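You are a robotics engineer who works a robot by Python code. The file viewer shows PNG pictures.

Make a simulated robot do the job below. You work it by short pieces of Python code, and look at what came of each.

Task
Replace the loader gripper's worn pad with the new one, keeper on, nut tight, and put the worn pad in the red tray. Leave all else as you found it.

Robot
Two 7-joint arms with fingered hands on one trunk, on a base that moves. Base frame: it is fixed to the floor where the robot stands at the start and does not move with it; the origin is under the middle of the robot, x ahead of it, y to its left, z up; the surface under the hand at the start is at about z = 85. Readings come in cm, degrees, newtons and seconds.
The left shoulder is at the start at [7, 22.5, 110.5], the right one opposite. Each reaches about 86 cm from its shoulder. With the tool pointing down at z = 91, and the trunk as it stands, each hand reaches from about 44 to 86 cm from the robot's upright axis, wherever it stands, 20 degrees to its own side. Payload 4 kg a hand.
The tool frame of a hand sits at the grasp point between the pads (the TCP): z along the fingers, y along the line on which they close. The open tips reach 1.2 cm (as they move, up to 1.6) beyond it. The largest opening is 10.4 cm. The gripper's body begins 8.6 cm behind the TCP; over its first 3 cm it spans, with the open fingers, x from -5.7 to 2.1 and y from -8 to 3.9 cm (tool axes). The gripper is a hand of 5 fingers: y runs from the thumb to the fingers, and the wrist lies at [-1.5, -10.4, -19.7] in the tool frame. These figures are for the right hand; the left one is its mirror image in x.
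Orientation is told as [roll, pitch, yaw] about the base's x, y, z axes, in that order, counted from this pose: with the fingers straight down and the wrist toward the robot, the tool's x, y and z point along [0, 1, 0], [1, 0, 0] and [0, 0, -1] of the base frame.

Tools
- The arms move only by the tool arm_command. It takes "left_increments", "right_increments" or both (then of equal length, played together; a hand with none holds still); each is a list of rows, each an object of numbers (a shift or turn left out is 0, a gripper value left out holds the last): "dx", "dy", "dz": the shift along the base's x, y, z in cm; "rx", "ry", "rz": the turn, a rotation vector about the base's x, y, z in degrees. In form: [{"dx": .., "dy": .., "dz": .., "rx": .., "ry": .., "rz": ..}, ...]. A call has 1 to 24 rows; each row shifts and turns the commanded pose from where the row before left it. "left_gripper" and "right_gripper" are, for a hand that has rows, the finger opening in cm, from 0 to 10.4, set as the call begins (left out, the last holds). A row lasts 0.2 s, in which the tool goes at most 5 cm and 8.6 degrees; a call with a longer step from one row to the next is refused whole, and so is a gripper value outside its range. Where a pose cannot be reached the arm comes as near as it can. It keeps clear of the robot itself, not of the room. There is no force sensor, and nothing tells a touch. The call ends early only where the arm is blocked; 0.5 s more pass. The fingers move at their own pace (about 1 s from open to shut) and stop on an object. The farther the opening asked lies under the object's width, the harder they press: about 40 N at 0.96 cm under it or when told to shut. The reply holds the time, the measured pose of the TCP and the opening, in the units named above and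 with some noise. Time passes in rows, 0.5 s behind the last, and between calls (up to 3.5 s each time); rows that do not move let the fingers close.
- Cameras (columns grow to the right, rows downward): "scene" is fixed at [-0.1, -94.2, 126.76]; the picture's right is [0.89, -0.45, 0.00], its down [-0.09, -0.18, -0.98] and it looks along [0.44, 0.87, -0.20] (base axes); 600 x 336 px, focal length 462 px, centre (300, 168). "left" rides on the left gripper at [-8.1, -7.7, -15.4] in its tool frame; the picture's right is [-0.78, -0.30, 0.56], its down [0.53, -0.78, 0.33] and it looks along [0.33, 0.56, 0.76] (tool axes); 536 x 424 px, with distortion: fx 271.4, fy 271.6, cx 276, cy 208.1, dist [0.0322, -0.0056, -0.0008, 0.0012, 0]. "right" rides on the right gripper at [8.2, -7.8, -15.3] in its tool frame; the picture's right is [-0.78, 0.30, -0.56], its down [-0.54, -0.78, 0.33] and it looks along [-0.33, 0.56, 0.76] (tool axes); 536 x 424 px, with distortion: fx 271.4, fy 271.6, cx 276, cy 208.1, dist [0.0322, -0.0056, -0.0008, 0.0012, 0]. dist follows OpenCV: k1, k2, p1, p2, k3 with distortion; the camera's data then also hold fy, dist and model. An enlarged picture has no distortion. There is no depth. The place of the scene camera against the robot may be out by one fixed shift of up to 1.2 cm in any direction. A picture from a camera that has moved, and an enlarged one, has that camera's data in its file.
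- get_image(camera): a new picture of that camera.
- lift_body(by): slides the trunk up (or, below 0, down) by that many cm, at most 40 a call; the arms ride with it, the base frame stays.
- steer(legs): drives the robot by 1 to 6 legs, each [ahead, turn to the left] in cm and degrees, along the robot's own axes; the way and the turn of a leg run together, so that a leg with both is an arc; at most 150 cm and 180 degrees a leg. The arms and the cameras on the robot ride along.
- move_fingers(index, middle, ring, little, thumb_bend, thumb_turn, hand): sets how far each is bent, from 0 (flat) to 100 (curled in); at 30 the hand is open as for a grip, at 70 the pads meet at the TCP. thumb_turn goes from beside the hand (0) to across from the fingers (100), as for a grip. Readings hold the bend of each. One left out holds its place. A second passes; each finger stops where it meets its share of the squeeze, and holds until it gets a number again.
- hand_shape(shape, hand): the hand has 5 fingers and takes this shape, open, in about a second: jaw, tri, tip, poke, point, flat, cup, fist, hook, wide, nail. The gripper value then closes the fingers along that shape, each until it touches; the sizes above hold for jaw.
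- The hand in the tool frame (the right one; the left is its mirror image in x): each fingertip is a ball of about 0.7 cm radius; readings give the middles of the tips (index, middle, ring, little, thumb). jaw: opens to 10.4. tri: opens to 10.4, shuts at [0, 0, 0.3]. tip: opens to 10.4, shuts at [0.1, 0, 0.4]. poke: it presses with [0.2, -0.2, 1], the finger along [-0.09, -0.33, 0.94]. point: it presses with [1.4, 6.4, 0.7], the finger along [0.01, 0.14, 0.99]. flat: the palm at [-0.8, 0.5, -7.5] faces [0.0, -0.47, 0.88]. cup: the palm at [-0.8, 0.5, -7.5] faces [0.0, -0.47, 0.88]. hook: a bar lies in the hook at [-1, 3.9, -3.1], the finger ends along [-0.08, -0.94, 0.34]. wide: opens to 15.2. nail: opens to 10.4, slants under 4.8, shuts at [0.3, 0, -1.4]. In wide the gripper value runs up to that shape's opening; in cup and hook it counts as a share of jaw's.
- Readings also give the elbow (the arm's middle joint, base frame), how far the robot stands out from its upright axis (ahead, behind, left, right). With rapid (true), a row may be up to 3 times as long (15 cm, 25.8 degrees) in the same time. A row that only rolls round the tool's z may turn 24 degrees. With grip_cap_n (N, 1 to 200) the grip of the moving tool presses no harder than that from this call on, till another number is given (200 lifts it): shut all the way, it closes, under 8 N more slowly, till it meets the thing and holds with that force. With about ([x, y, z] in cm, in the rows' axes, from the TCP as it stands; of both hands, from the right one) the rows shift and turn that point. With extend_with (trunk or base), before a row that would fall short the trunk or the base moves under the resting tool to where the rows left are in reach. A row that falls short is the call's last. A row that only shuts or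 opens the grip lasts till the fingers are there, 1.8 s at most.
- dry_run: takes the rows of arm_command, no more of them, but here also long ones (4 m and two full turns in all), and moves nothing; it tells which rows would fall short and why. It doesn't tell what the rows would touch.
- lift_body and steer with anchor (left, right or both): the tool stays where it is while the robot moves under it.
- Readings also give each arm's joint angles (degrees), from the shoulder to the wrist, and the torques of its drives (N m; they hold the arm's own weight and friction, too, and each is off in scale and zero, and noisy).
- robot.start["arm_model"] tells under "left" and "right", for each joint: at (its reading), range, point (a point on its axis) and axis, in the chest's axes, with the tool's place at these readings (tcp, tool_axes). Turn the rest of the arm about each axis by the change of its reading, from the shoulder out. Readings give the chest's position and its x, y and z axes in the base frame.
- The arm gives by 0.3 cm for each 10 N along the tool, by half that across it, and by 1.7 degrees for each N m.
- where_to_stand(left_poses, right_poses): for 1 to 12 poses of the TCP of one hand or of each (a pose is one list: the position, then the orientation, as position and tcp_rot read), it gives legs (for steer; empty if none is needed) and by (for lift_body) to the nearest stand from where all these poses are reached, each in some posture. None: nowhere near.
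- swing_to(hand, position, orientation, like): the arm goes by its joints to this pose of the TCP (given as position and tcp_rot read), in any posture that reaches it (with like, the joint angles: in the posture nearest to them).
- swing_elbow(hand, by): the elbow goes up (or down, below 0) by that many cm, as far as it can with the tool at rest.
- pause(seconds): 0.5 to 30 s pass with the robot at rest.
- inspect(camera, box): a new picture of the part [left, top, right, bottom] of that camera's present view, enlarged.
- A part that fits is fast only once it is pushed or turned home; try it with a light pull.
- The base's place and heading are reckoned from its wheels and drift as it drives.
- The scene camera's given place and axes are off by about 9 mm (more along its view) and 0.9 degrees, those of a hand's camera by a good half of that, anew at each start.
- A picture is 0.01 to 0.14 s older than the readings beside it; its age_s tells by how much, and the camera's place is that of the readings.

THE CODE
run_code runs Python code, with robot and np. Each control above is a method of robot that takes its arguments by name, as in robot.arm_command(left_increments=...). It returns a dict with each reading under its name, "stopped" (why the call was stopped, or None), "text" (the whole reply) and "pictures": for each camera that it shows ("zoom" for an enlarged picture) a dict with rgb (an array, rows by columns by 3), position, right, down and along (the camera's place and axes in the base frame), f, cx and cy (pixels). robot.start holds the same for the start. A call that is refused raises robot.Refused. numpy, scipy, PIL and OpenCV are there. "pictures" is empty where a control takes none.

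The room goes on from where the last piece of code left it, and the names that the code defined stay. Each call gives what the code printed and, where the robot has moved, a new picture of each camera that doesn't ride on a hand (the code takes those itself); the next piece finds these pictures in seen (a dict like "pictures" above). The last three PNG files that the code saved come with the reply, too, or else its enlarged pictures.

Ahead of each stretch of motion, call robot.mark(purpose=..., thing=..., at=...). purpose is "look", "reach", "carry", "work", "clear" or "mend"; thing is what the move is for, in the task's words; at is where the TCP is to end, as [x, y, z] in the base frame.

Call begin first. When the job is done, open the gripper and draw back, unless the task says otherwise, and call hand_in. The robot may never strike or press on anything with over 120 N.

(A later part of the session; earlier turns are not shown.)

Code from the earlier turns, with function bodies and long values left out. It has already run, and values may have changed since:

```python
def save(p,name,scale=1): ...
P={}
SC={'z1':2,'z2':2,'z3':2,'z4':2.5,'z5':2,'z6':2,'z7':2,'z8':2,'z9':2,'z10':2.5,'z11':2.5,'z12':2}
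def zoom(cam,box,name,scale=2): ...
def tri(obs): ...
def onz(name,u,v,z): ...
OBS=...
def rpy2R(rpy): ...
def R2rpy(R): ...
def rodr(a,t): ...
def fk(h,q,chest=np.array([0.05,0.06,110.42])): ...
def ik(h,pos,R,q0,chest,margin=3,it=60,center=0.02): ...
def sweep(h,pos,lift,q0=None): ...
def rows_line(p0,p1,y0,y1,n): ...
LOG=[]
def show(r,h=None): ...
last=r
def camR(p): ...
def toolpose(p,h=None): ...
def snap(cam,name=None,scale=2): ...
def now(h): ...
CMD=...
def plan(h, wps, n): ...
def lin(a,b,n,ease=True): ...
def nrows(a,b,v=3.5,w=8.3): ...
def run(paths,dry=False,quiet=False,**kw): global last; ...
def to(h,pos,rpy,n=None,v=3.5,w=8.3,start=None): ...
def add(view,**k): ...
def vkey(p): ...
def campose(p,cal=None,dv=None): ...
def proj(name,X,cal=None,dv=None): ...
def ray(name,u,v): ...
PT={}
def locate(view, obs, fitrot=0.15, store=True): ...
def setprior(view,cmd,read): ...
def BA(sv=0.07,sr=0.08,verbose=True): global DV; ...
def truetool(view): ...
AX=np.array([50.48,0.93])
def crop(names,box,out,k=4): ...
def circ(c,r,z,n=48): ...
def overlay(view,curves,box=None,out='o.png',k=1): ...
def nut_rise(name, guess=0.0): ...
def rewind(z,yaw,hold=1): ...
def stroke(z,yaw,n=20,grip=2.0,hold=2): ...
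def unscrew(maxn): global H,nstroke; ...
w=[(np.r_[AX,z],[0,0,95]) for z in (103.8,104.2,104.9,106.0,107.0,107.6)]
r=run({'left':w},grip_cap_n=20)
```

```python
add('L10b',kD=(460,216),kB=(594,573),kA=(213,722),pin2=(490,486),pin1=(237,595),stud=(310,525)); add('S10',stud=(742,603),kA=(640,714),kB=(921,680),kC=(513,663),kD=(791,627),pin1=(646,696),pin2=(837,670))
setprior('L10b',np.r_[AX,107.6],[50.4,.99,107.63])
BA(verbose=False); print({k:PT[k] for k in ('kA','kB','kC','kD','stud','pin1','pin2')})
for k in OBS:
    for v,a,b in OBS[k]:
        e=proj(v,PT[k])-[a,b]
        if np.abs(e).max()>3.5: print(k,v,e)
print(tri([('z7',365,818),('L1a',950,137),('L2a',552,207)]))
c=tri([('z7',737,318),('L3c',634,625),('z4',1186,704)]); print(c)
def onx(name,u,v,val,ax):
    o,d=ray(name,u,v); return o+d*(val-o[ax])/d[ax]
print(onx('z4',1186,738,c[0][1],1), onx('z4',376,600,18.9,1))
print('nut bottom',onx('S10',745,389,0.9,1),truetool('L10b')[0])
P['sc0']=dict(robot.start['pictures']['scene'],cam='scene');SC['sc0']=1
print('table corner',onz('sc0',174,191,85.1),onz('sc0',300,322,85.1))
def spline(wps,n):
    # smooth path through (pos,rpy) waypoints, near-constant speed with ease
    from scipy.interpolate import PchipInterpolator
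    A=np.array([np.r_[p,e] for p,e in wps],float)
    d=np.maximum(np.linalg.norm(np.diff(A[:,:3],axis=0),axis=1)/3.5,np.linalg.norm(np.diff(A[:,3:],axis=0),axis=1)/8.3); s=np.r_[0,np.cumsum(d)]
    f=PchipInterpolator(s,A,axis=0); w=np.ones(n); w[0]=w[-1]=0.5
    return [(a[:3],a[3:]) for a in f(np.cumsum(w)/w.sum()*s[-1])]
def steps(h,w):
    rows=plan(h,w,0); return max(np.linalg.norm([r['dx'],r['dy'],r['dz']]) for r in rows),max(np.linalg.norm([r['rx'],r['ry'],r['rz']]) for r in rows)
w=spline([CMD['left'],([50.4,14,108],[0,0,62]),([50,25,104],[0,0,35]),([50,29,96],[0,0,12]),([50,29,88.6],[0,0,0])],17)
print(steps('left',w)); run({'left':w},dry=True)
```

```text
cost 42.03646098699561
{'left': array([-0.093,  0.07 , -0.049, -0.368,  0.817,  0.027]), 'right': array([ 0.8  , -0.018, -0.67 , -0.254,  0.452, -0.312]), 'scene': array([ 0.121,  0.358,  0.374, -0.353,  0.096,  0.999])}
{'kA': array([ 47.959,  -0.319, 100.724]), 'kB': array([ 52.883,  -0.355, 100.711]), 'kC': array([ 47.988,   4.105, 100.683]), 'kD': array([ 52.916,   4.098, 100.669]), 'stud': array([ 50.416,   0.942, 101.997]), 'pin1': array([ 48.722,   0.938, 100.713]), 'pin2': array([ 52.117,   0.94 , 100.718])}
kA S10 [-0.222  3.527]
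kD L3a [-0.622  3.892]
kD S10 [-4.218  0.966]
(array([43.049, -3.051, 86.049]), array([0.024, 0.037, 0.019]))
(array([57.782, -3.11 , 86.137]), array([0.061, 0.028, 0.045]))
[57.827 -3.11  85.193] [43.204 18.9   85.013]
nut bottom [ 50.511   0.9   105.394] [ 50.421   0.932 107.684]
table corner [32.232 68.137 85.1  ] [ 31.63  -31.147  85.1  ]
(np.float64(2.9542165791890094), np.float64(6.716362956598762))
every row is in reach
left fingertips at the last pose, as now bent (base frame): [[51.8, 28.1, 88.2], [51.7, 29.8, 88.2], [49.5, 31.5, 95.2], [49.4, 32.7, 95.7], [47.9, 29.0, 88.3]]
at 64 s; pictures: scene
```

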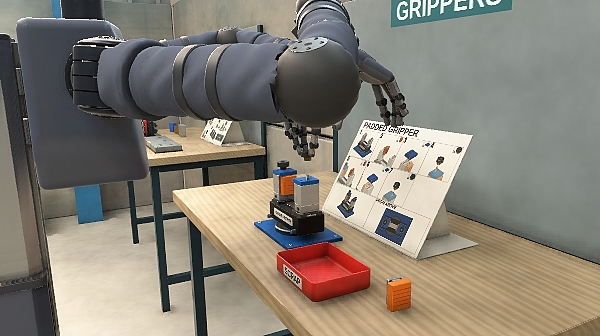

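```python
robot.mark(purpose='carry',thing='nut',at=[48,29,87.35])
w=spline([CMD['left'],([50.2,14,108],[0,0,62]),([49,25.5,104],[0,0,35]),([48,29,96],[0,0,12]),([48,29,88.2],[0,0,0])],15)
print(steps('left',w))
r=run({'left':w})
u=proj('sc0',[48,29,87]); print(u)
zoom('scene',[int(u[0]-28),int(u[1]-28),int(u[0]+28),int(u[1]+22)],'S11',2.5); zoom('left',[235,215,320,300],'L11'); snap('left','L11f')
```

```text
(np.float64(3.4918497070171792), np.float64(7.787135455730139))
left cmd [48.  29.  88.2] [ 0.  0. -0.] | cam [47.8  29.05 88.41] [0.35 0.09 0.66] | read [47.94, 29.03, 88.34] [0.5, 0.1, 0.7] w 2.24 q [87.0, 66.0, -123.0, 119.0, 27.0, -48.0, 85.0]
["left joints allow a turn about the tool's z of: [30.0, -120.0]"]
[256.286 206.909]
at 68 s; pictures: scene, S11.png, L11.png, L11f.png
```

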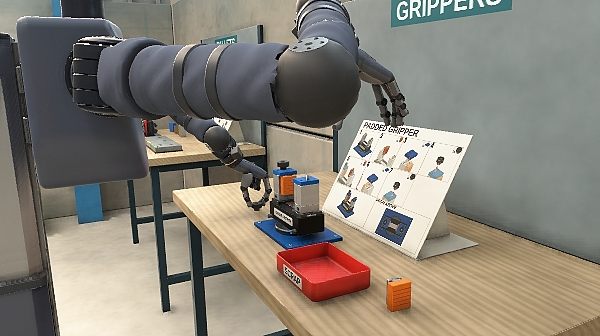

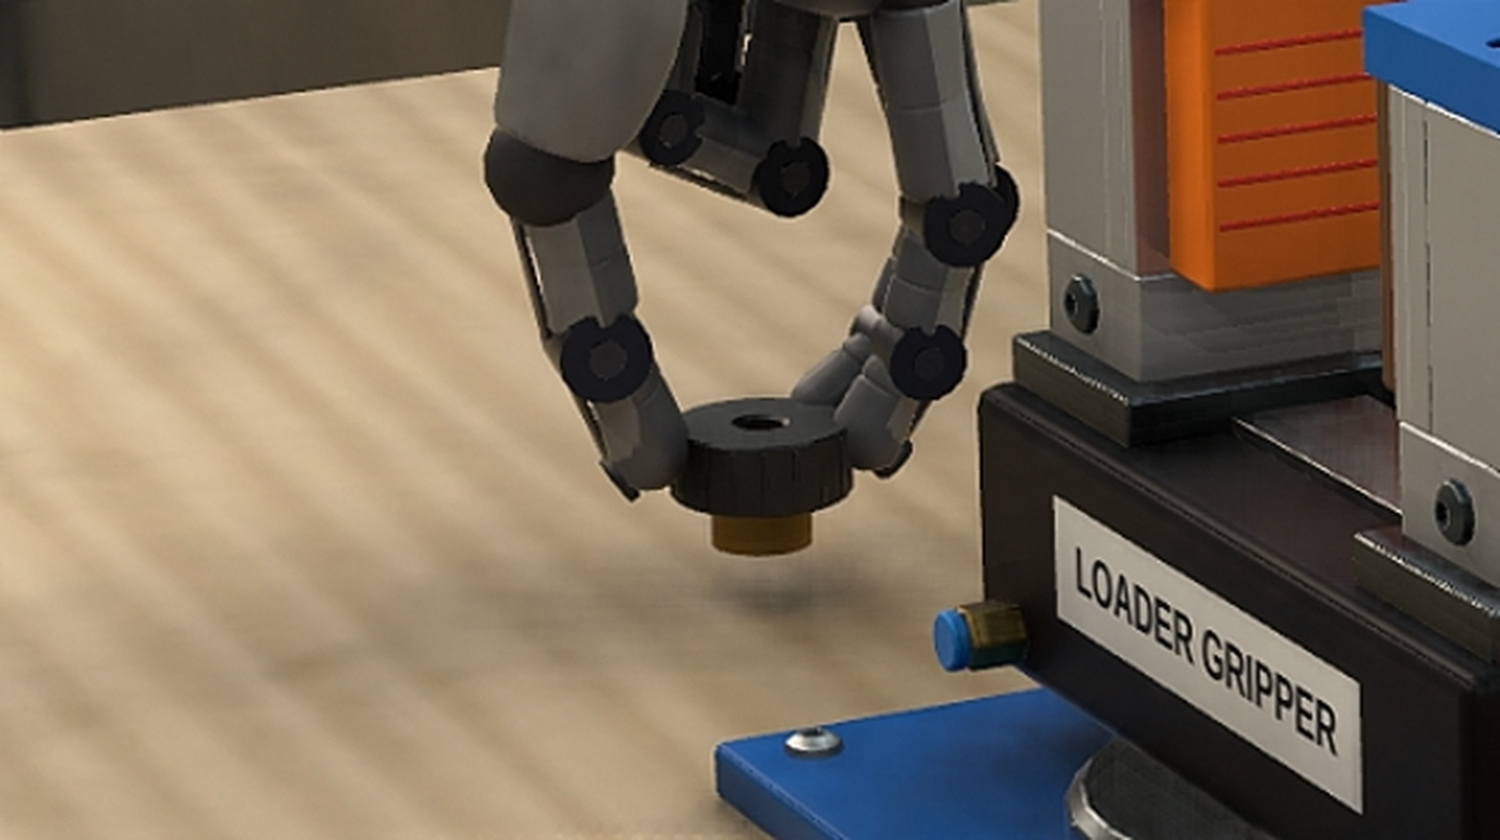

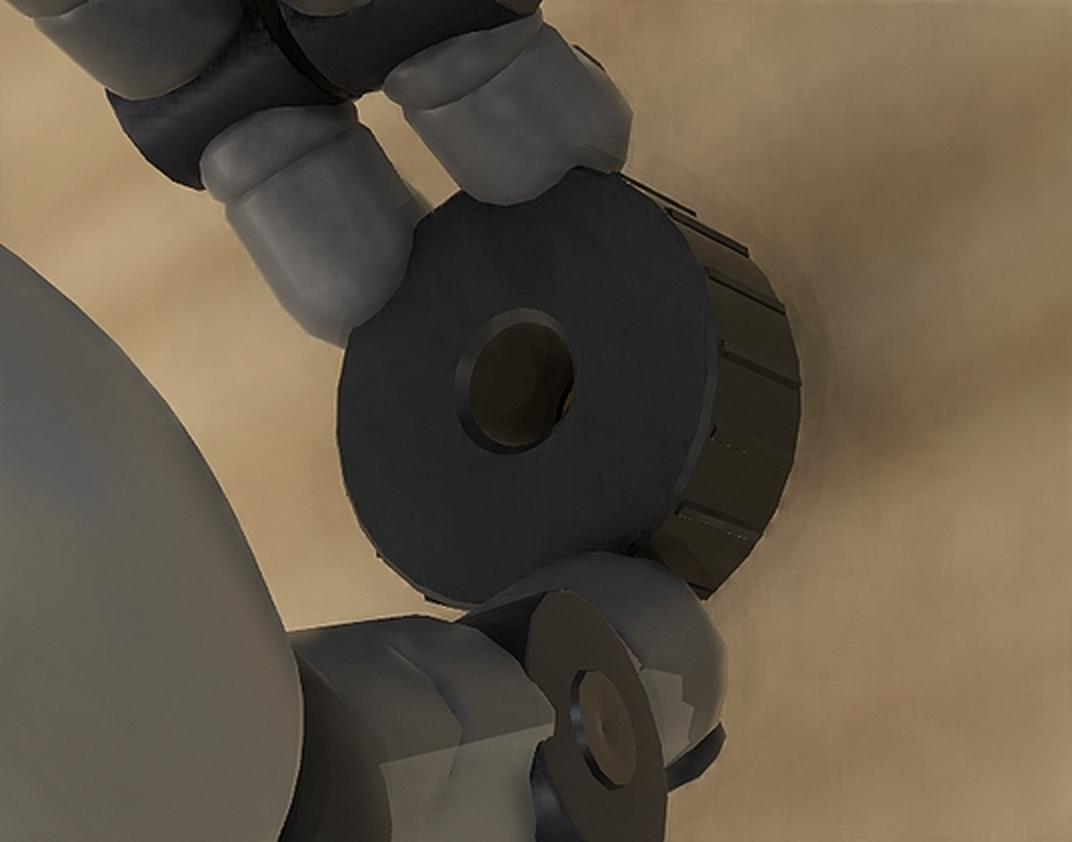

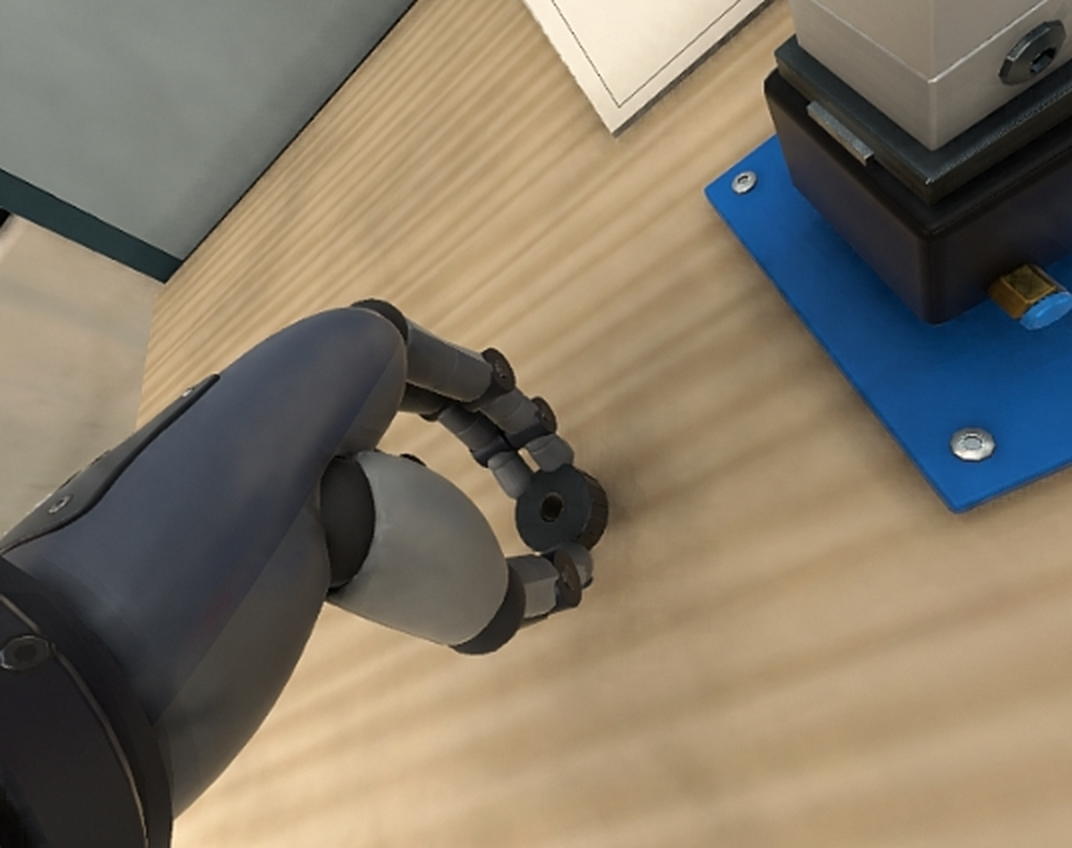

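```python
def sync(h,r=None,wc=1.0):
    r=r or last; t,e=now(h); p=np.array(r[h+'_position']); er=np.array(r[h+'_tcp_rot']); c,ce=CMD[h]
    un=lambda a:(a-ce+180)%360-180+ce
    CMD[h]=[(t+p+wc*c)/(2+wc),(un(e)+un(er))/2]; print('sync',h,CMD[h])
sync('left')
r=run({'left':[([48,29,z],[0,0,0]) for z in (87.8,87.45,87.25)]})
zoom('scene',[228,178,284,228],'S12',2.5)
print(r['left_joint torques'],LOG[-2]['left_joint torques'])
zoom('left',[235,215,320,300],'L12')
```

```text
sync left [array([47.914, 29.027, 88.316]), array([0.425, 0.095, 0.679])]
left cmd [48.   29.   87.25] [0. 0. 0.] | cam [47.99 29.03 87.33] [-0.3  -0.17 -0.29] | read [48.1, 29.05, 87.2] [-0.3, -0.2, -0.2] w 2.41 q [85.0, 66.0, -122.0, 117.0, 25.0, -46.0, 86.0]
["left joints allow a turn about the tool's z of: [30.0, -120.0]"]
[6.33, 0.64, 5.25, 1.5, -0.37, 0.05, 0.14] [6.92, 1.06, 5.81, 2.09, -0.57, -0.01, 0.25]
at 69 s; pictures: scene, S12.png, L12.png
```

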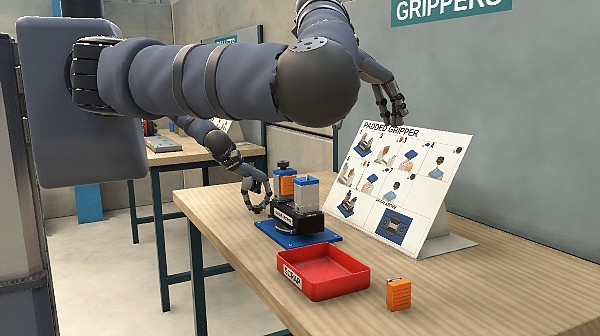

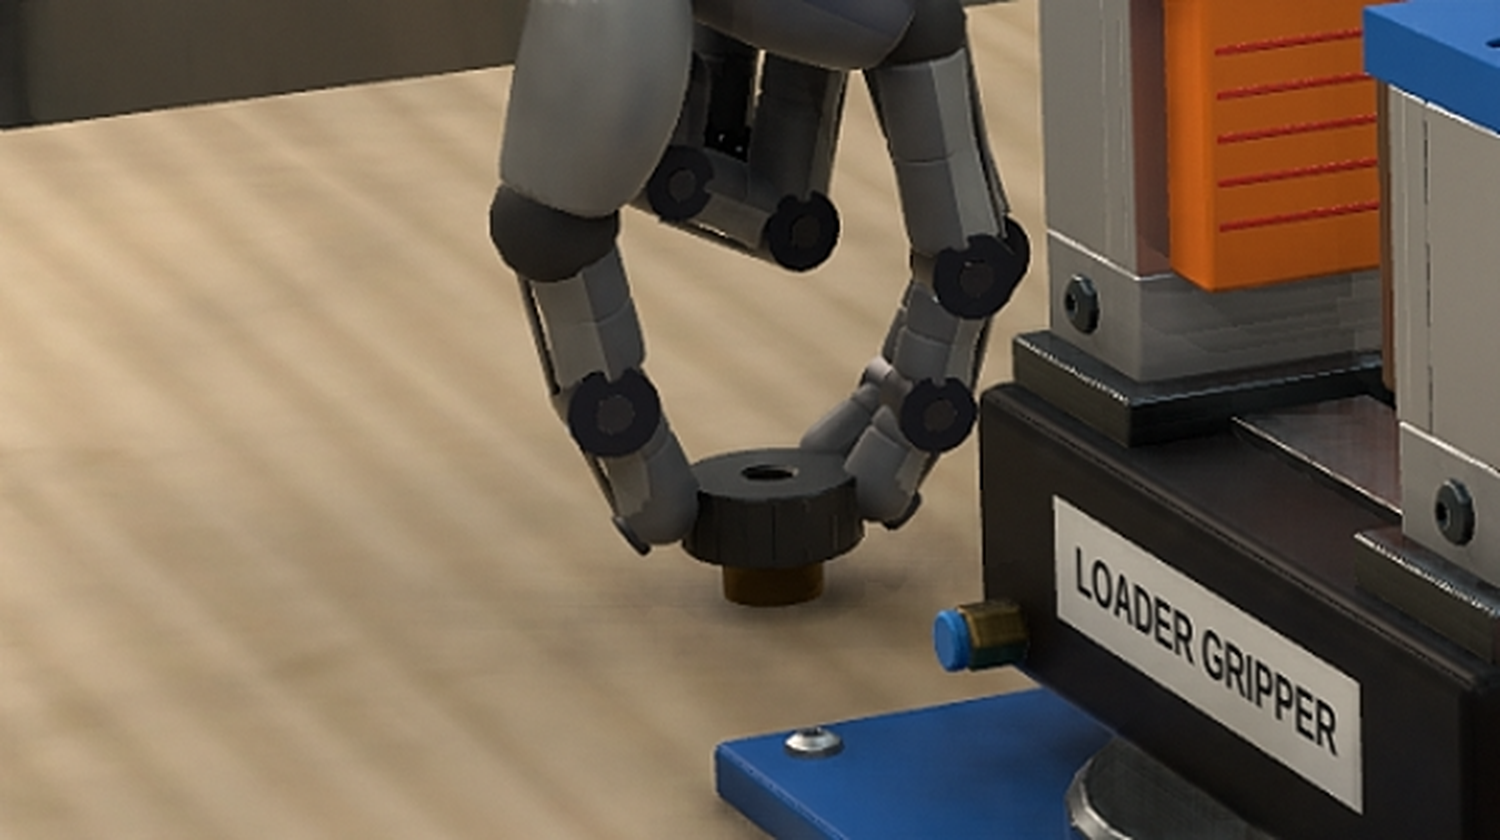

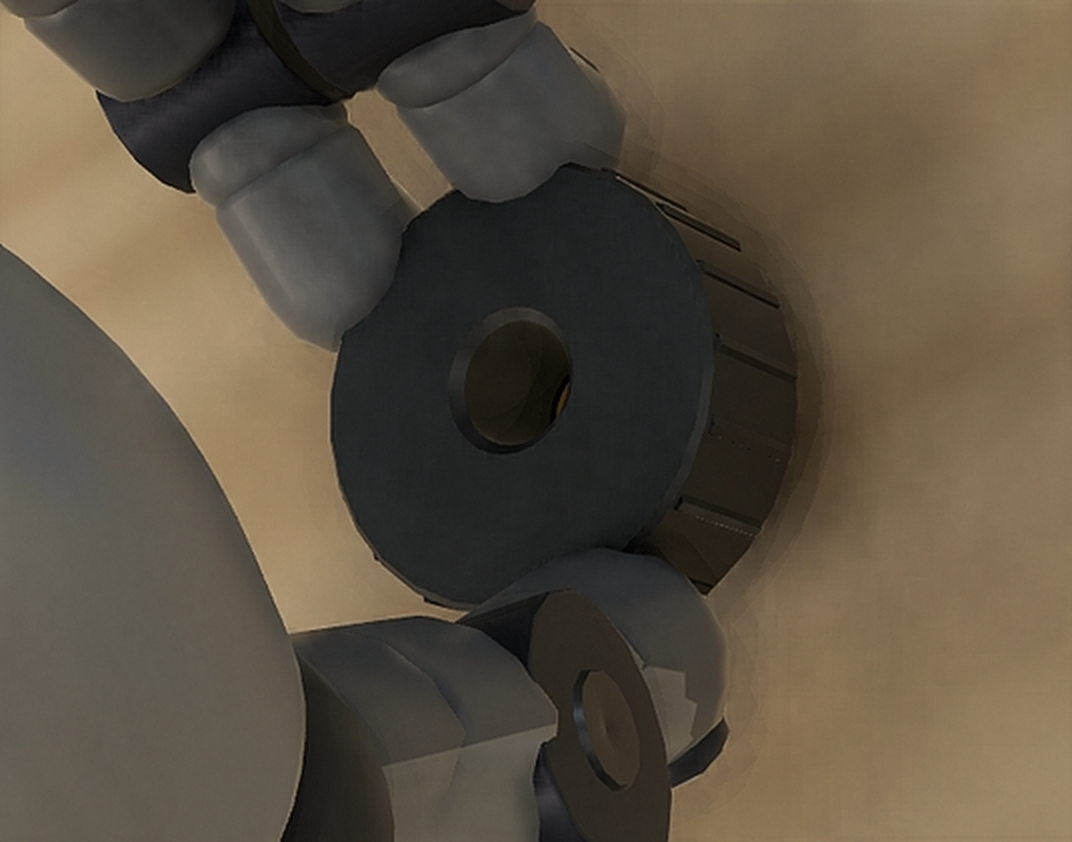

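```python
CMD['left'][1]=np.array([-0.15,-0.1,-0.15])
robot.mark(purpose='clear',thing='nut',at=[48,29,96])
r=run({'left':[([48,29,z],[0,0,0]) for z in (87.25,87.3,87.5,89,92)]},left_gripper=7.2)
zoom('left',[260,215,380,320],'L13'); zoom('scene',[228,178,284,228],'S13',2.5)
setprior('L13',CMD['left'][0],r['left_position'])
robot.mark(purpose='reach',thing='keeper',at=[50.44,1.9,100.6])
w=spline([CMD['left'],([48.2,28.5,99],[0,0,0]),([49,23,106.5],[0,0,0]),([50.2,9,107],[0,0,0]),([50.44,2.4,105.5],[0,0,0]),([50.44,1.9,103.5],[0,0,0])],13)
print(steps('left',w))
r=run({'left':w})
print(r['left_fingertips'])
zoom('left',[230,180,400,340],'L14'); setprior('L14',CMD['left'][0],r['left_position'])
```

```text
left cmd [48. 29. 92.] [0. 0. 0.] | cam [47.87 28.85 92.  ] [-0.28 -0.07 -0.24] | read [48.03, 28.94, 91.8] [-0.3, -0.1, -0.2] w 7.22 q [91.0, 69.0, -121.0, 122.0, 33.0, -50.0, 79.0]
["left joints allow a turn about the tool's z of: [30.0, -120.0]"]
(np.float64(3.7891155272906), np.float64(0.0))
left cmd [ 50.44   1.9  103.5 ] [0. 0. 0.] | cam [ 50.39   1.95 103.63] [-0.22  0.13 -0.01] | read [50.46, 1.86, 103.45] [-0.4, 0.1, 0.0] w 7.27 q [103.0, 22.0, -108.0, 114.0, 58.0, -76.0, 100.0]
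["left joints allow a turn about the tool's z of: [230.0, -100.0]"]
[[-0.72, 4.33, 0.39], [0.92, 4.3, 0.41], [2.48, -0.61, -5.48], [3.74, -0.77, -6.14], [0.08, -4.42, 0.29]]
at 74 s; pictures: scene, L13.png, S13.png, L14.png
```

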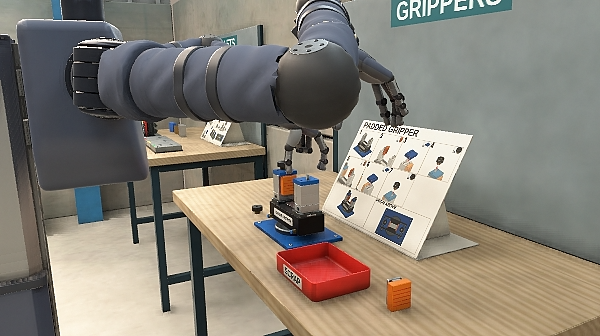

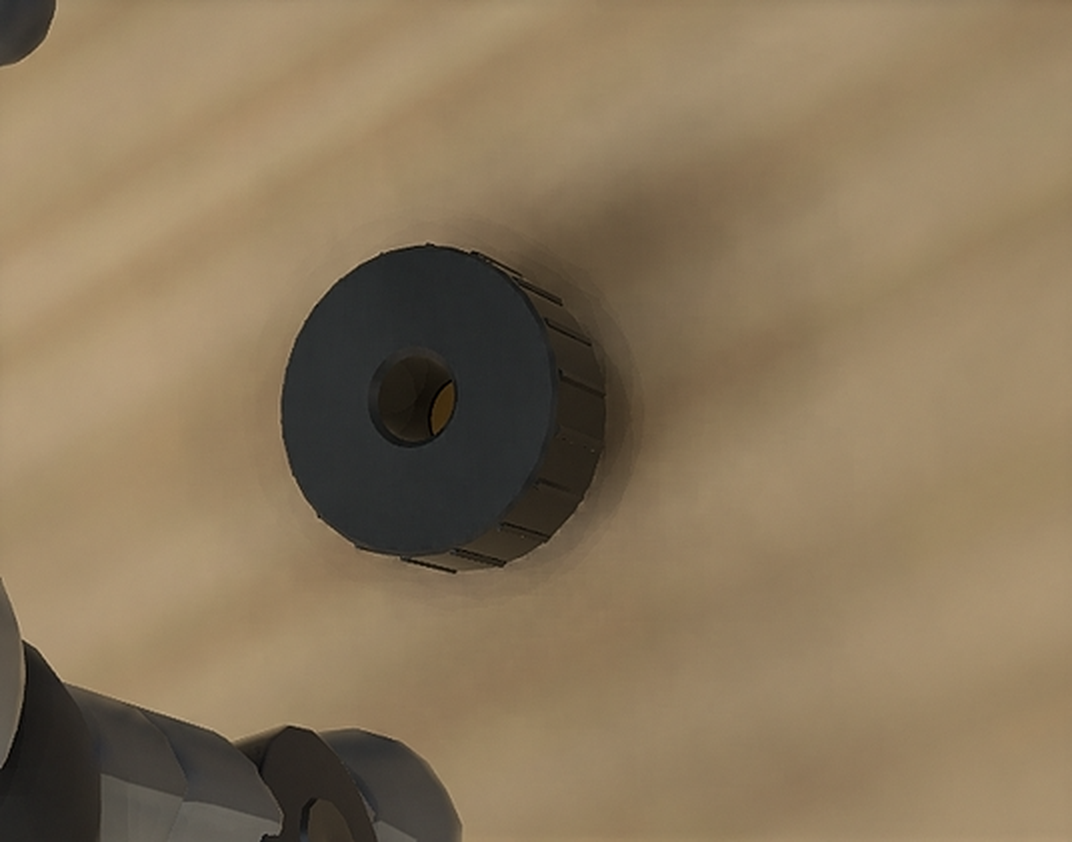

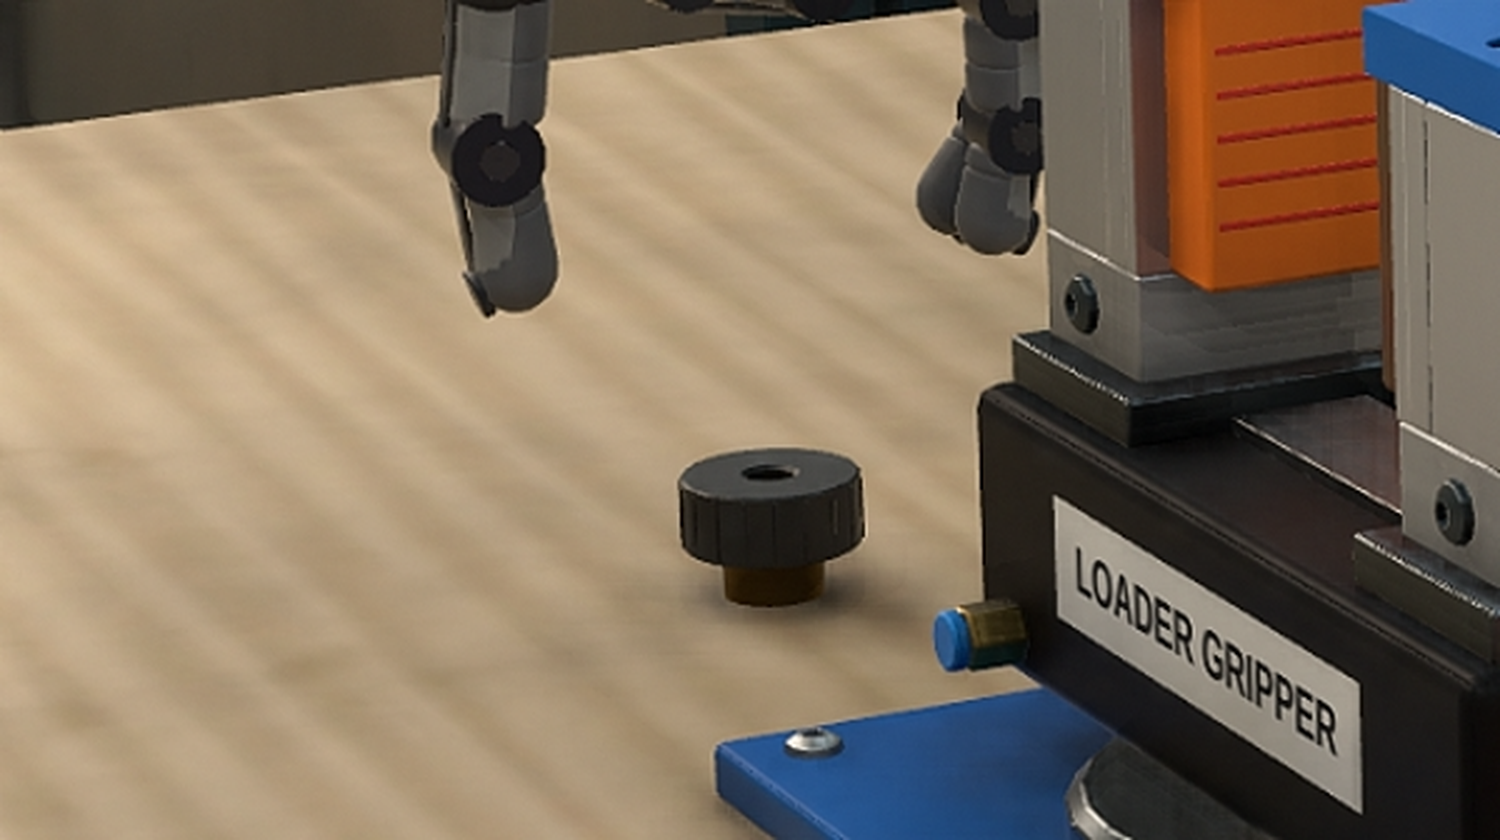

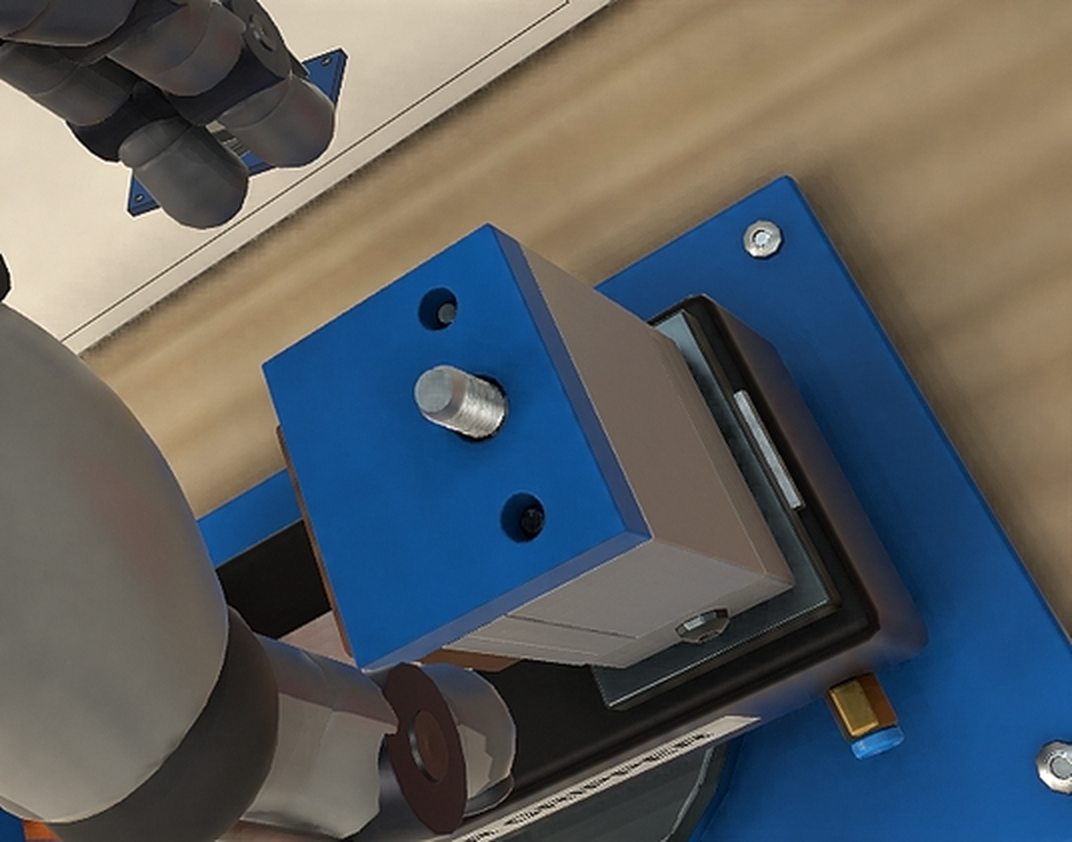

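```python
add('L14',kB=(490,224),kD=(262,367),kA=(628,531),kC=(360,668),pin2=(437,309),pin1=(522,518),stud=(436,390),s2=(762,239),s1=(1059,766))
BA(verbose=False)
t,R=truetool('L14'); print(t,R2rpy(R)); print({k:PT[k] for k in ('kA','kB','kC','kD','stud','pin1','pin2')})
print('nut on table',tri([('L13',412,397),('S13',770,472)]))
CMD['left']=[t.copy(),R2rpy(R)]
KG=np.array([50.43,1.9,100.6])
r=run({'left':[(KG+[0,0,d],[0,0,-0.3]) for d in (2.0,0.8,0.2,0)]},left_gripper=6.6)
zoom('scene',[275,148,335,203],'S15',2.5); zoom('left',[215,180,385,340],'L15'); setprior('L15',CMD['left'][0],r['left_position'])
```

```text
cost 45.09099203740678
{'left': array([-0.104,  0.067, -0.029, -0.365,  0.856,  0.026]), 'right': array([ 0.794, -0.007, -0.66 , -0.247,  0.442, -0.295]), 'scene': array([ 0.092,  0.385,  0.385, -0.338,  0.109,  1.006])}
[ 50.468   1.886 103.517] [-0.247  0.128 -0.025]
{'kA': array([ 47.951,  -0.319, 100.719]), 'kB': array([ 52.877,  -0.351, 100.712]), 'kC': array([ 47.983,   4.106, 100.684]), 'kD': array([ 52.909,   4.1  , 100.672]), 'stud': array([ 50.419,   0.933, 102.007]), 'pin1': array([ 48.72 ,   0.943, 100.716]), 'pin2': array([ 52.114,   0.943, 100.722])}
nut on table (array([48.157, 28.807, 87.267]), array([0.061, 0.061]))
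left cmd [ 50.43   1.9  100.6 ] [ 0.   0.  -0.3] | cam [ 50.53   1.96 100.63] [-0.26  0.03 -0.12] | read [50.53, 2.01, 100.52] [-0.4, 0.0, -0.1] w 6.59 q [99.0, 22.0, -110.0, 114.0, 53.0, -75.0, 101.0]
["left joints allow a turn about the tool's z of: [60.0, -100.0]"]
at 75 s; pictures: scene, S15.png, L15.png
```

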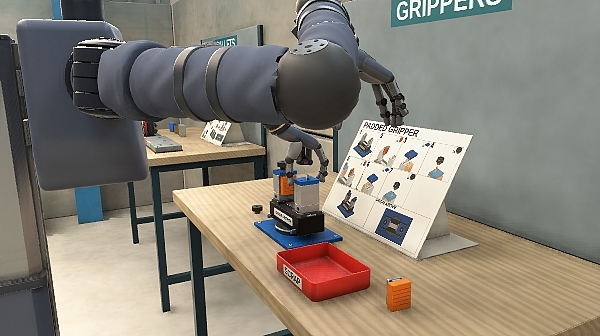

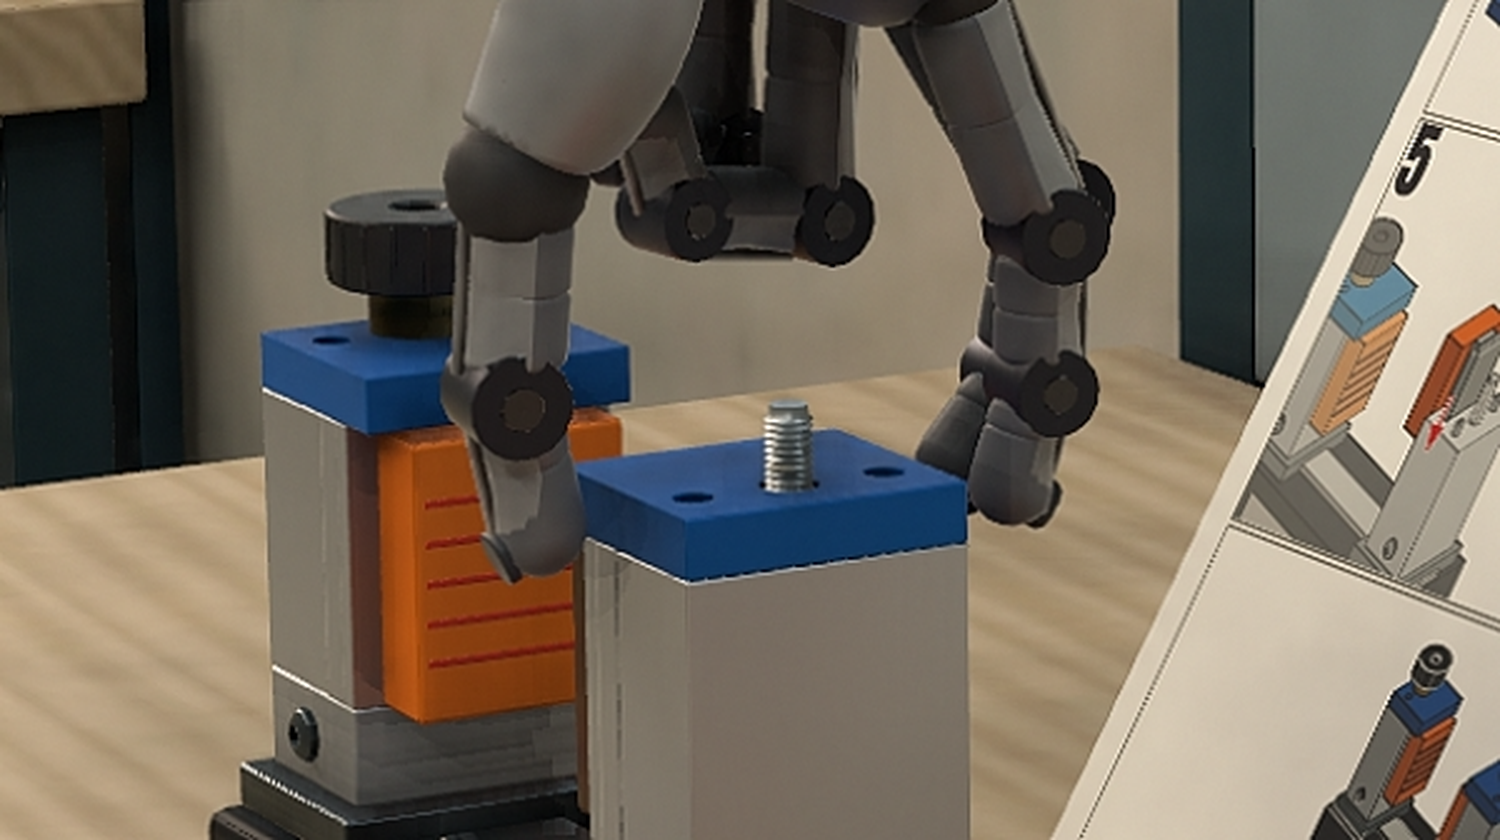

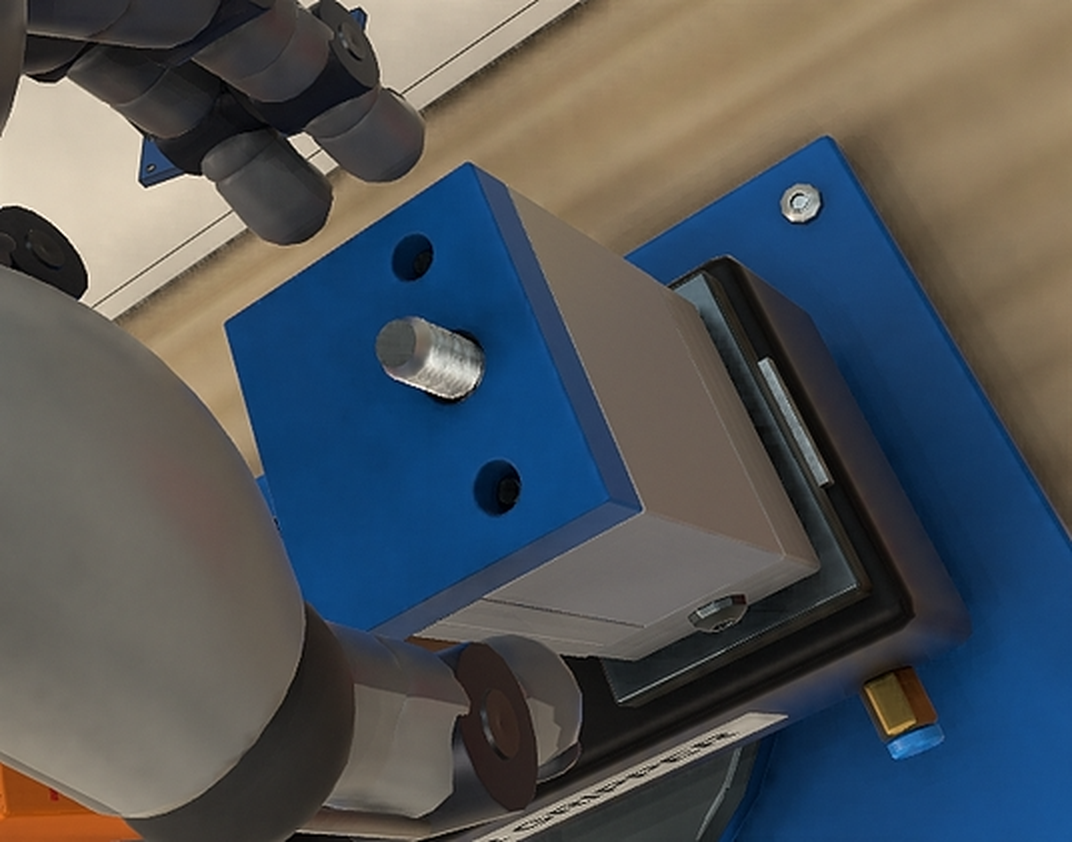

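```python
tK0,RK0=locate('L15',[('kB',(470,162)),('kD',(224,325)),('kA',(610,501)),('pin2',(412,257)),('pin1',(497,488)),('stud',(396,343)),('s2',(800,202))],fitrot=0.1)
print(onx('S15',537,530,1.95,1),onx('S15',1012,481,1.1,1))
r=run({'left':[tuple(CMD['left'])]*3},left_gripper=3.8,grip_cap_n=18)
print(r['left_fingertips'])
zoom('scene',[275,148,335,203],'S16',2.5); zoom('left',[215,180,385,340],'L16')
```

```text
L15 dv [ 0.004 -0.029 -0.101 -0.016  0.031  0.   ] tool [ 50.524   1.929 100.521] [-0.279  0.065 -0.124] res [-0.1 -0.8 -0.2 -0.4 -1.1 -1.4 -0.9  0.3  0.8  0.9  1.1  1.   0.7  0.5]
[ 46.511   1.95  100.258] [ 54.531   1.1   100.224]
left cmd [ 50.43   1.9  100.6 ] [ 0.   0.  -0.3] | cam [ 50.45   1.81 100.57] [-0.3  -0.   -0.07] | read [50.55, 1.96, 100.38] [-0.4, 0.0, -0.1] w 4.23 q [99.0, 22.0, -110.0, 114.0, 53.0, -75.0, 101.0]
["left joints allow a turn about the tool's z of: [60.0, -100.0]"]
[[-0.9, 2.9, 0.36], [0.98, 2.91, 0.37], [2.41, -0.76, -6.3], [3.54, -0.82, -6.84], [0.07, -2.94, 0.32]]
at 76 s; pictures: scene, S16.png, L16.png
```

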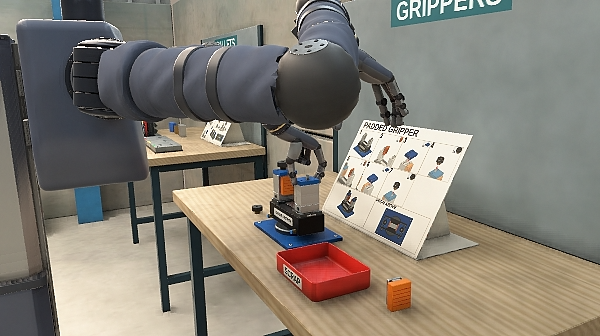

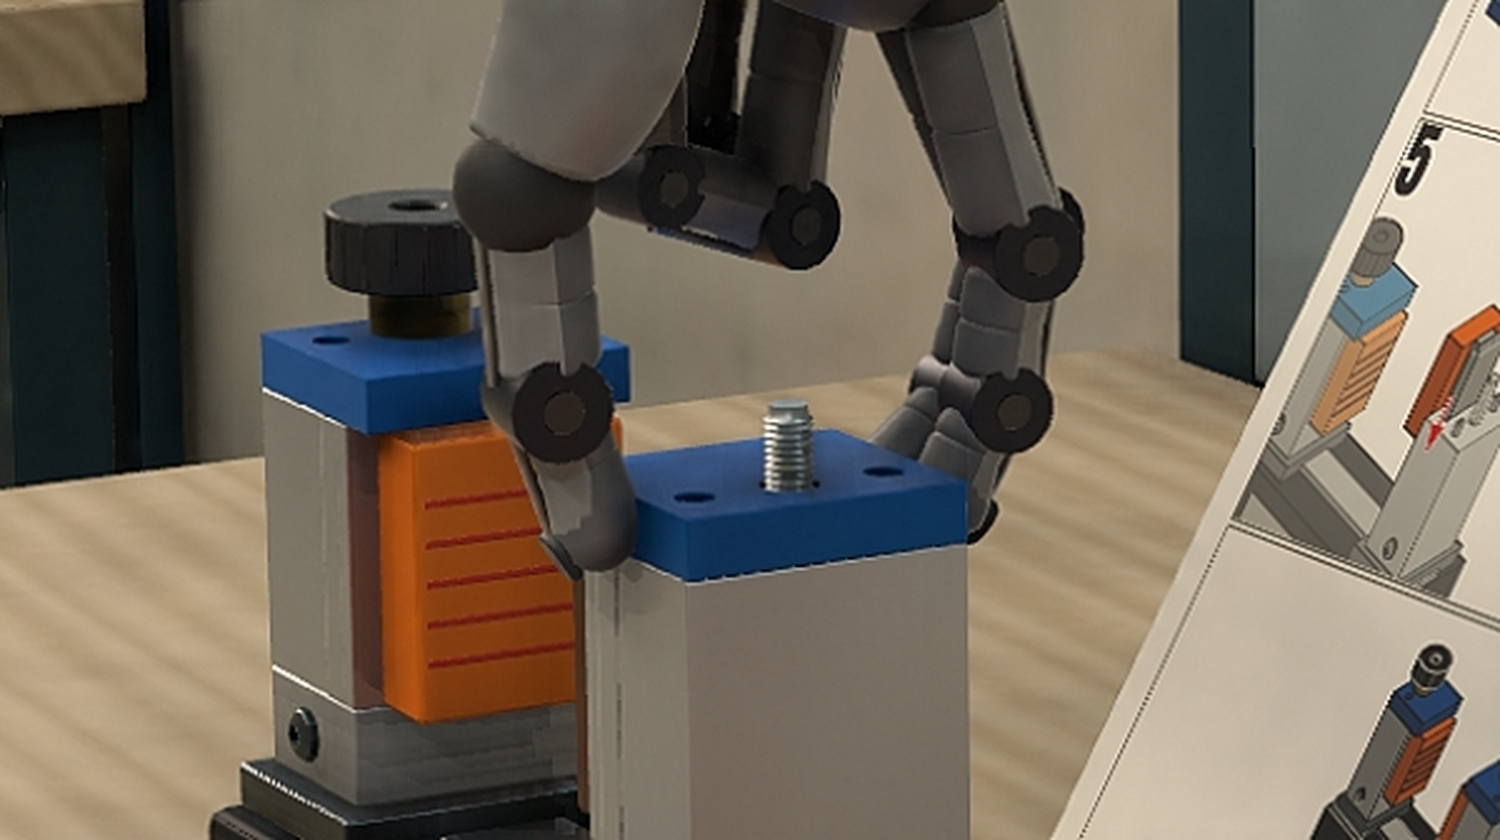

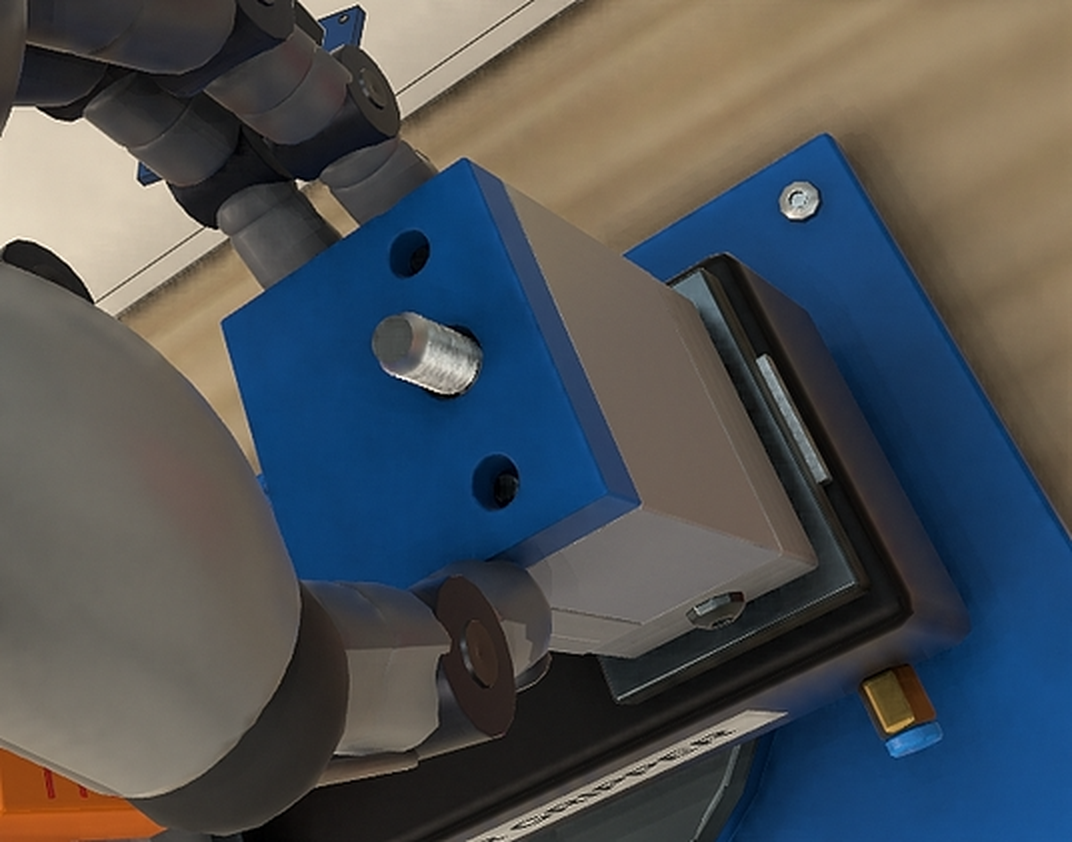

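```python
robot.mark(purpose='carry',thing='keeper',at=[50.43,1.9,104.2])
r=run({'left':[(KG+[0,0,d],[0,0,-0.3]) for d in (0.3,0.8,1.4,2.1,2.9,3.6)]})
print(r['left_fingertips'])
zoom('scene',[275,143,335,198],'S17',2.5); zoom('left',[215,180,385,340],'L17'); setprior('L17',CMD['left'][0],r['left_position'])
```

```text
left cmd [ 50.43   1.9  104.2 ] [ 0.   0.  -0.3] | cam [ 50.5    1.88 104.1 ] [ 0.13 -0.19 -0.13] | read [50.46, 1.76, 104.07] [0.1, -0.2, -0.1] w 4.2 q [103.0, 22.0, -108.0, 114.0, 58.0, -77.0, 99.0]
["left joints allow a turn about the tool's z of: [230.0, -100.0]"]
[[-0.9, 2.9, 0.36], [0.98, 2.91, 0.37], [2.44, -0.42, -6.48], [3.71, -0.59, -7.08], [0.07, -2.94, 0.32]]
at 78 s; pictures: scene, S17.png, L17.png
```

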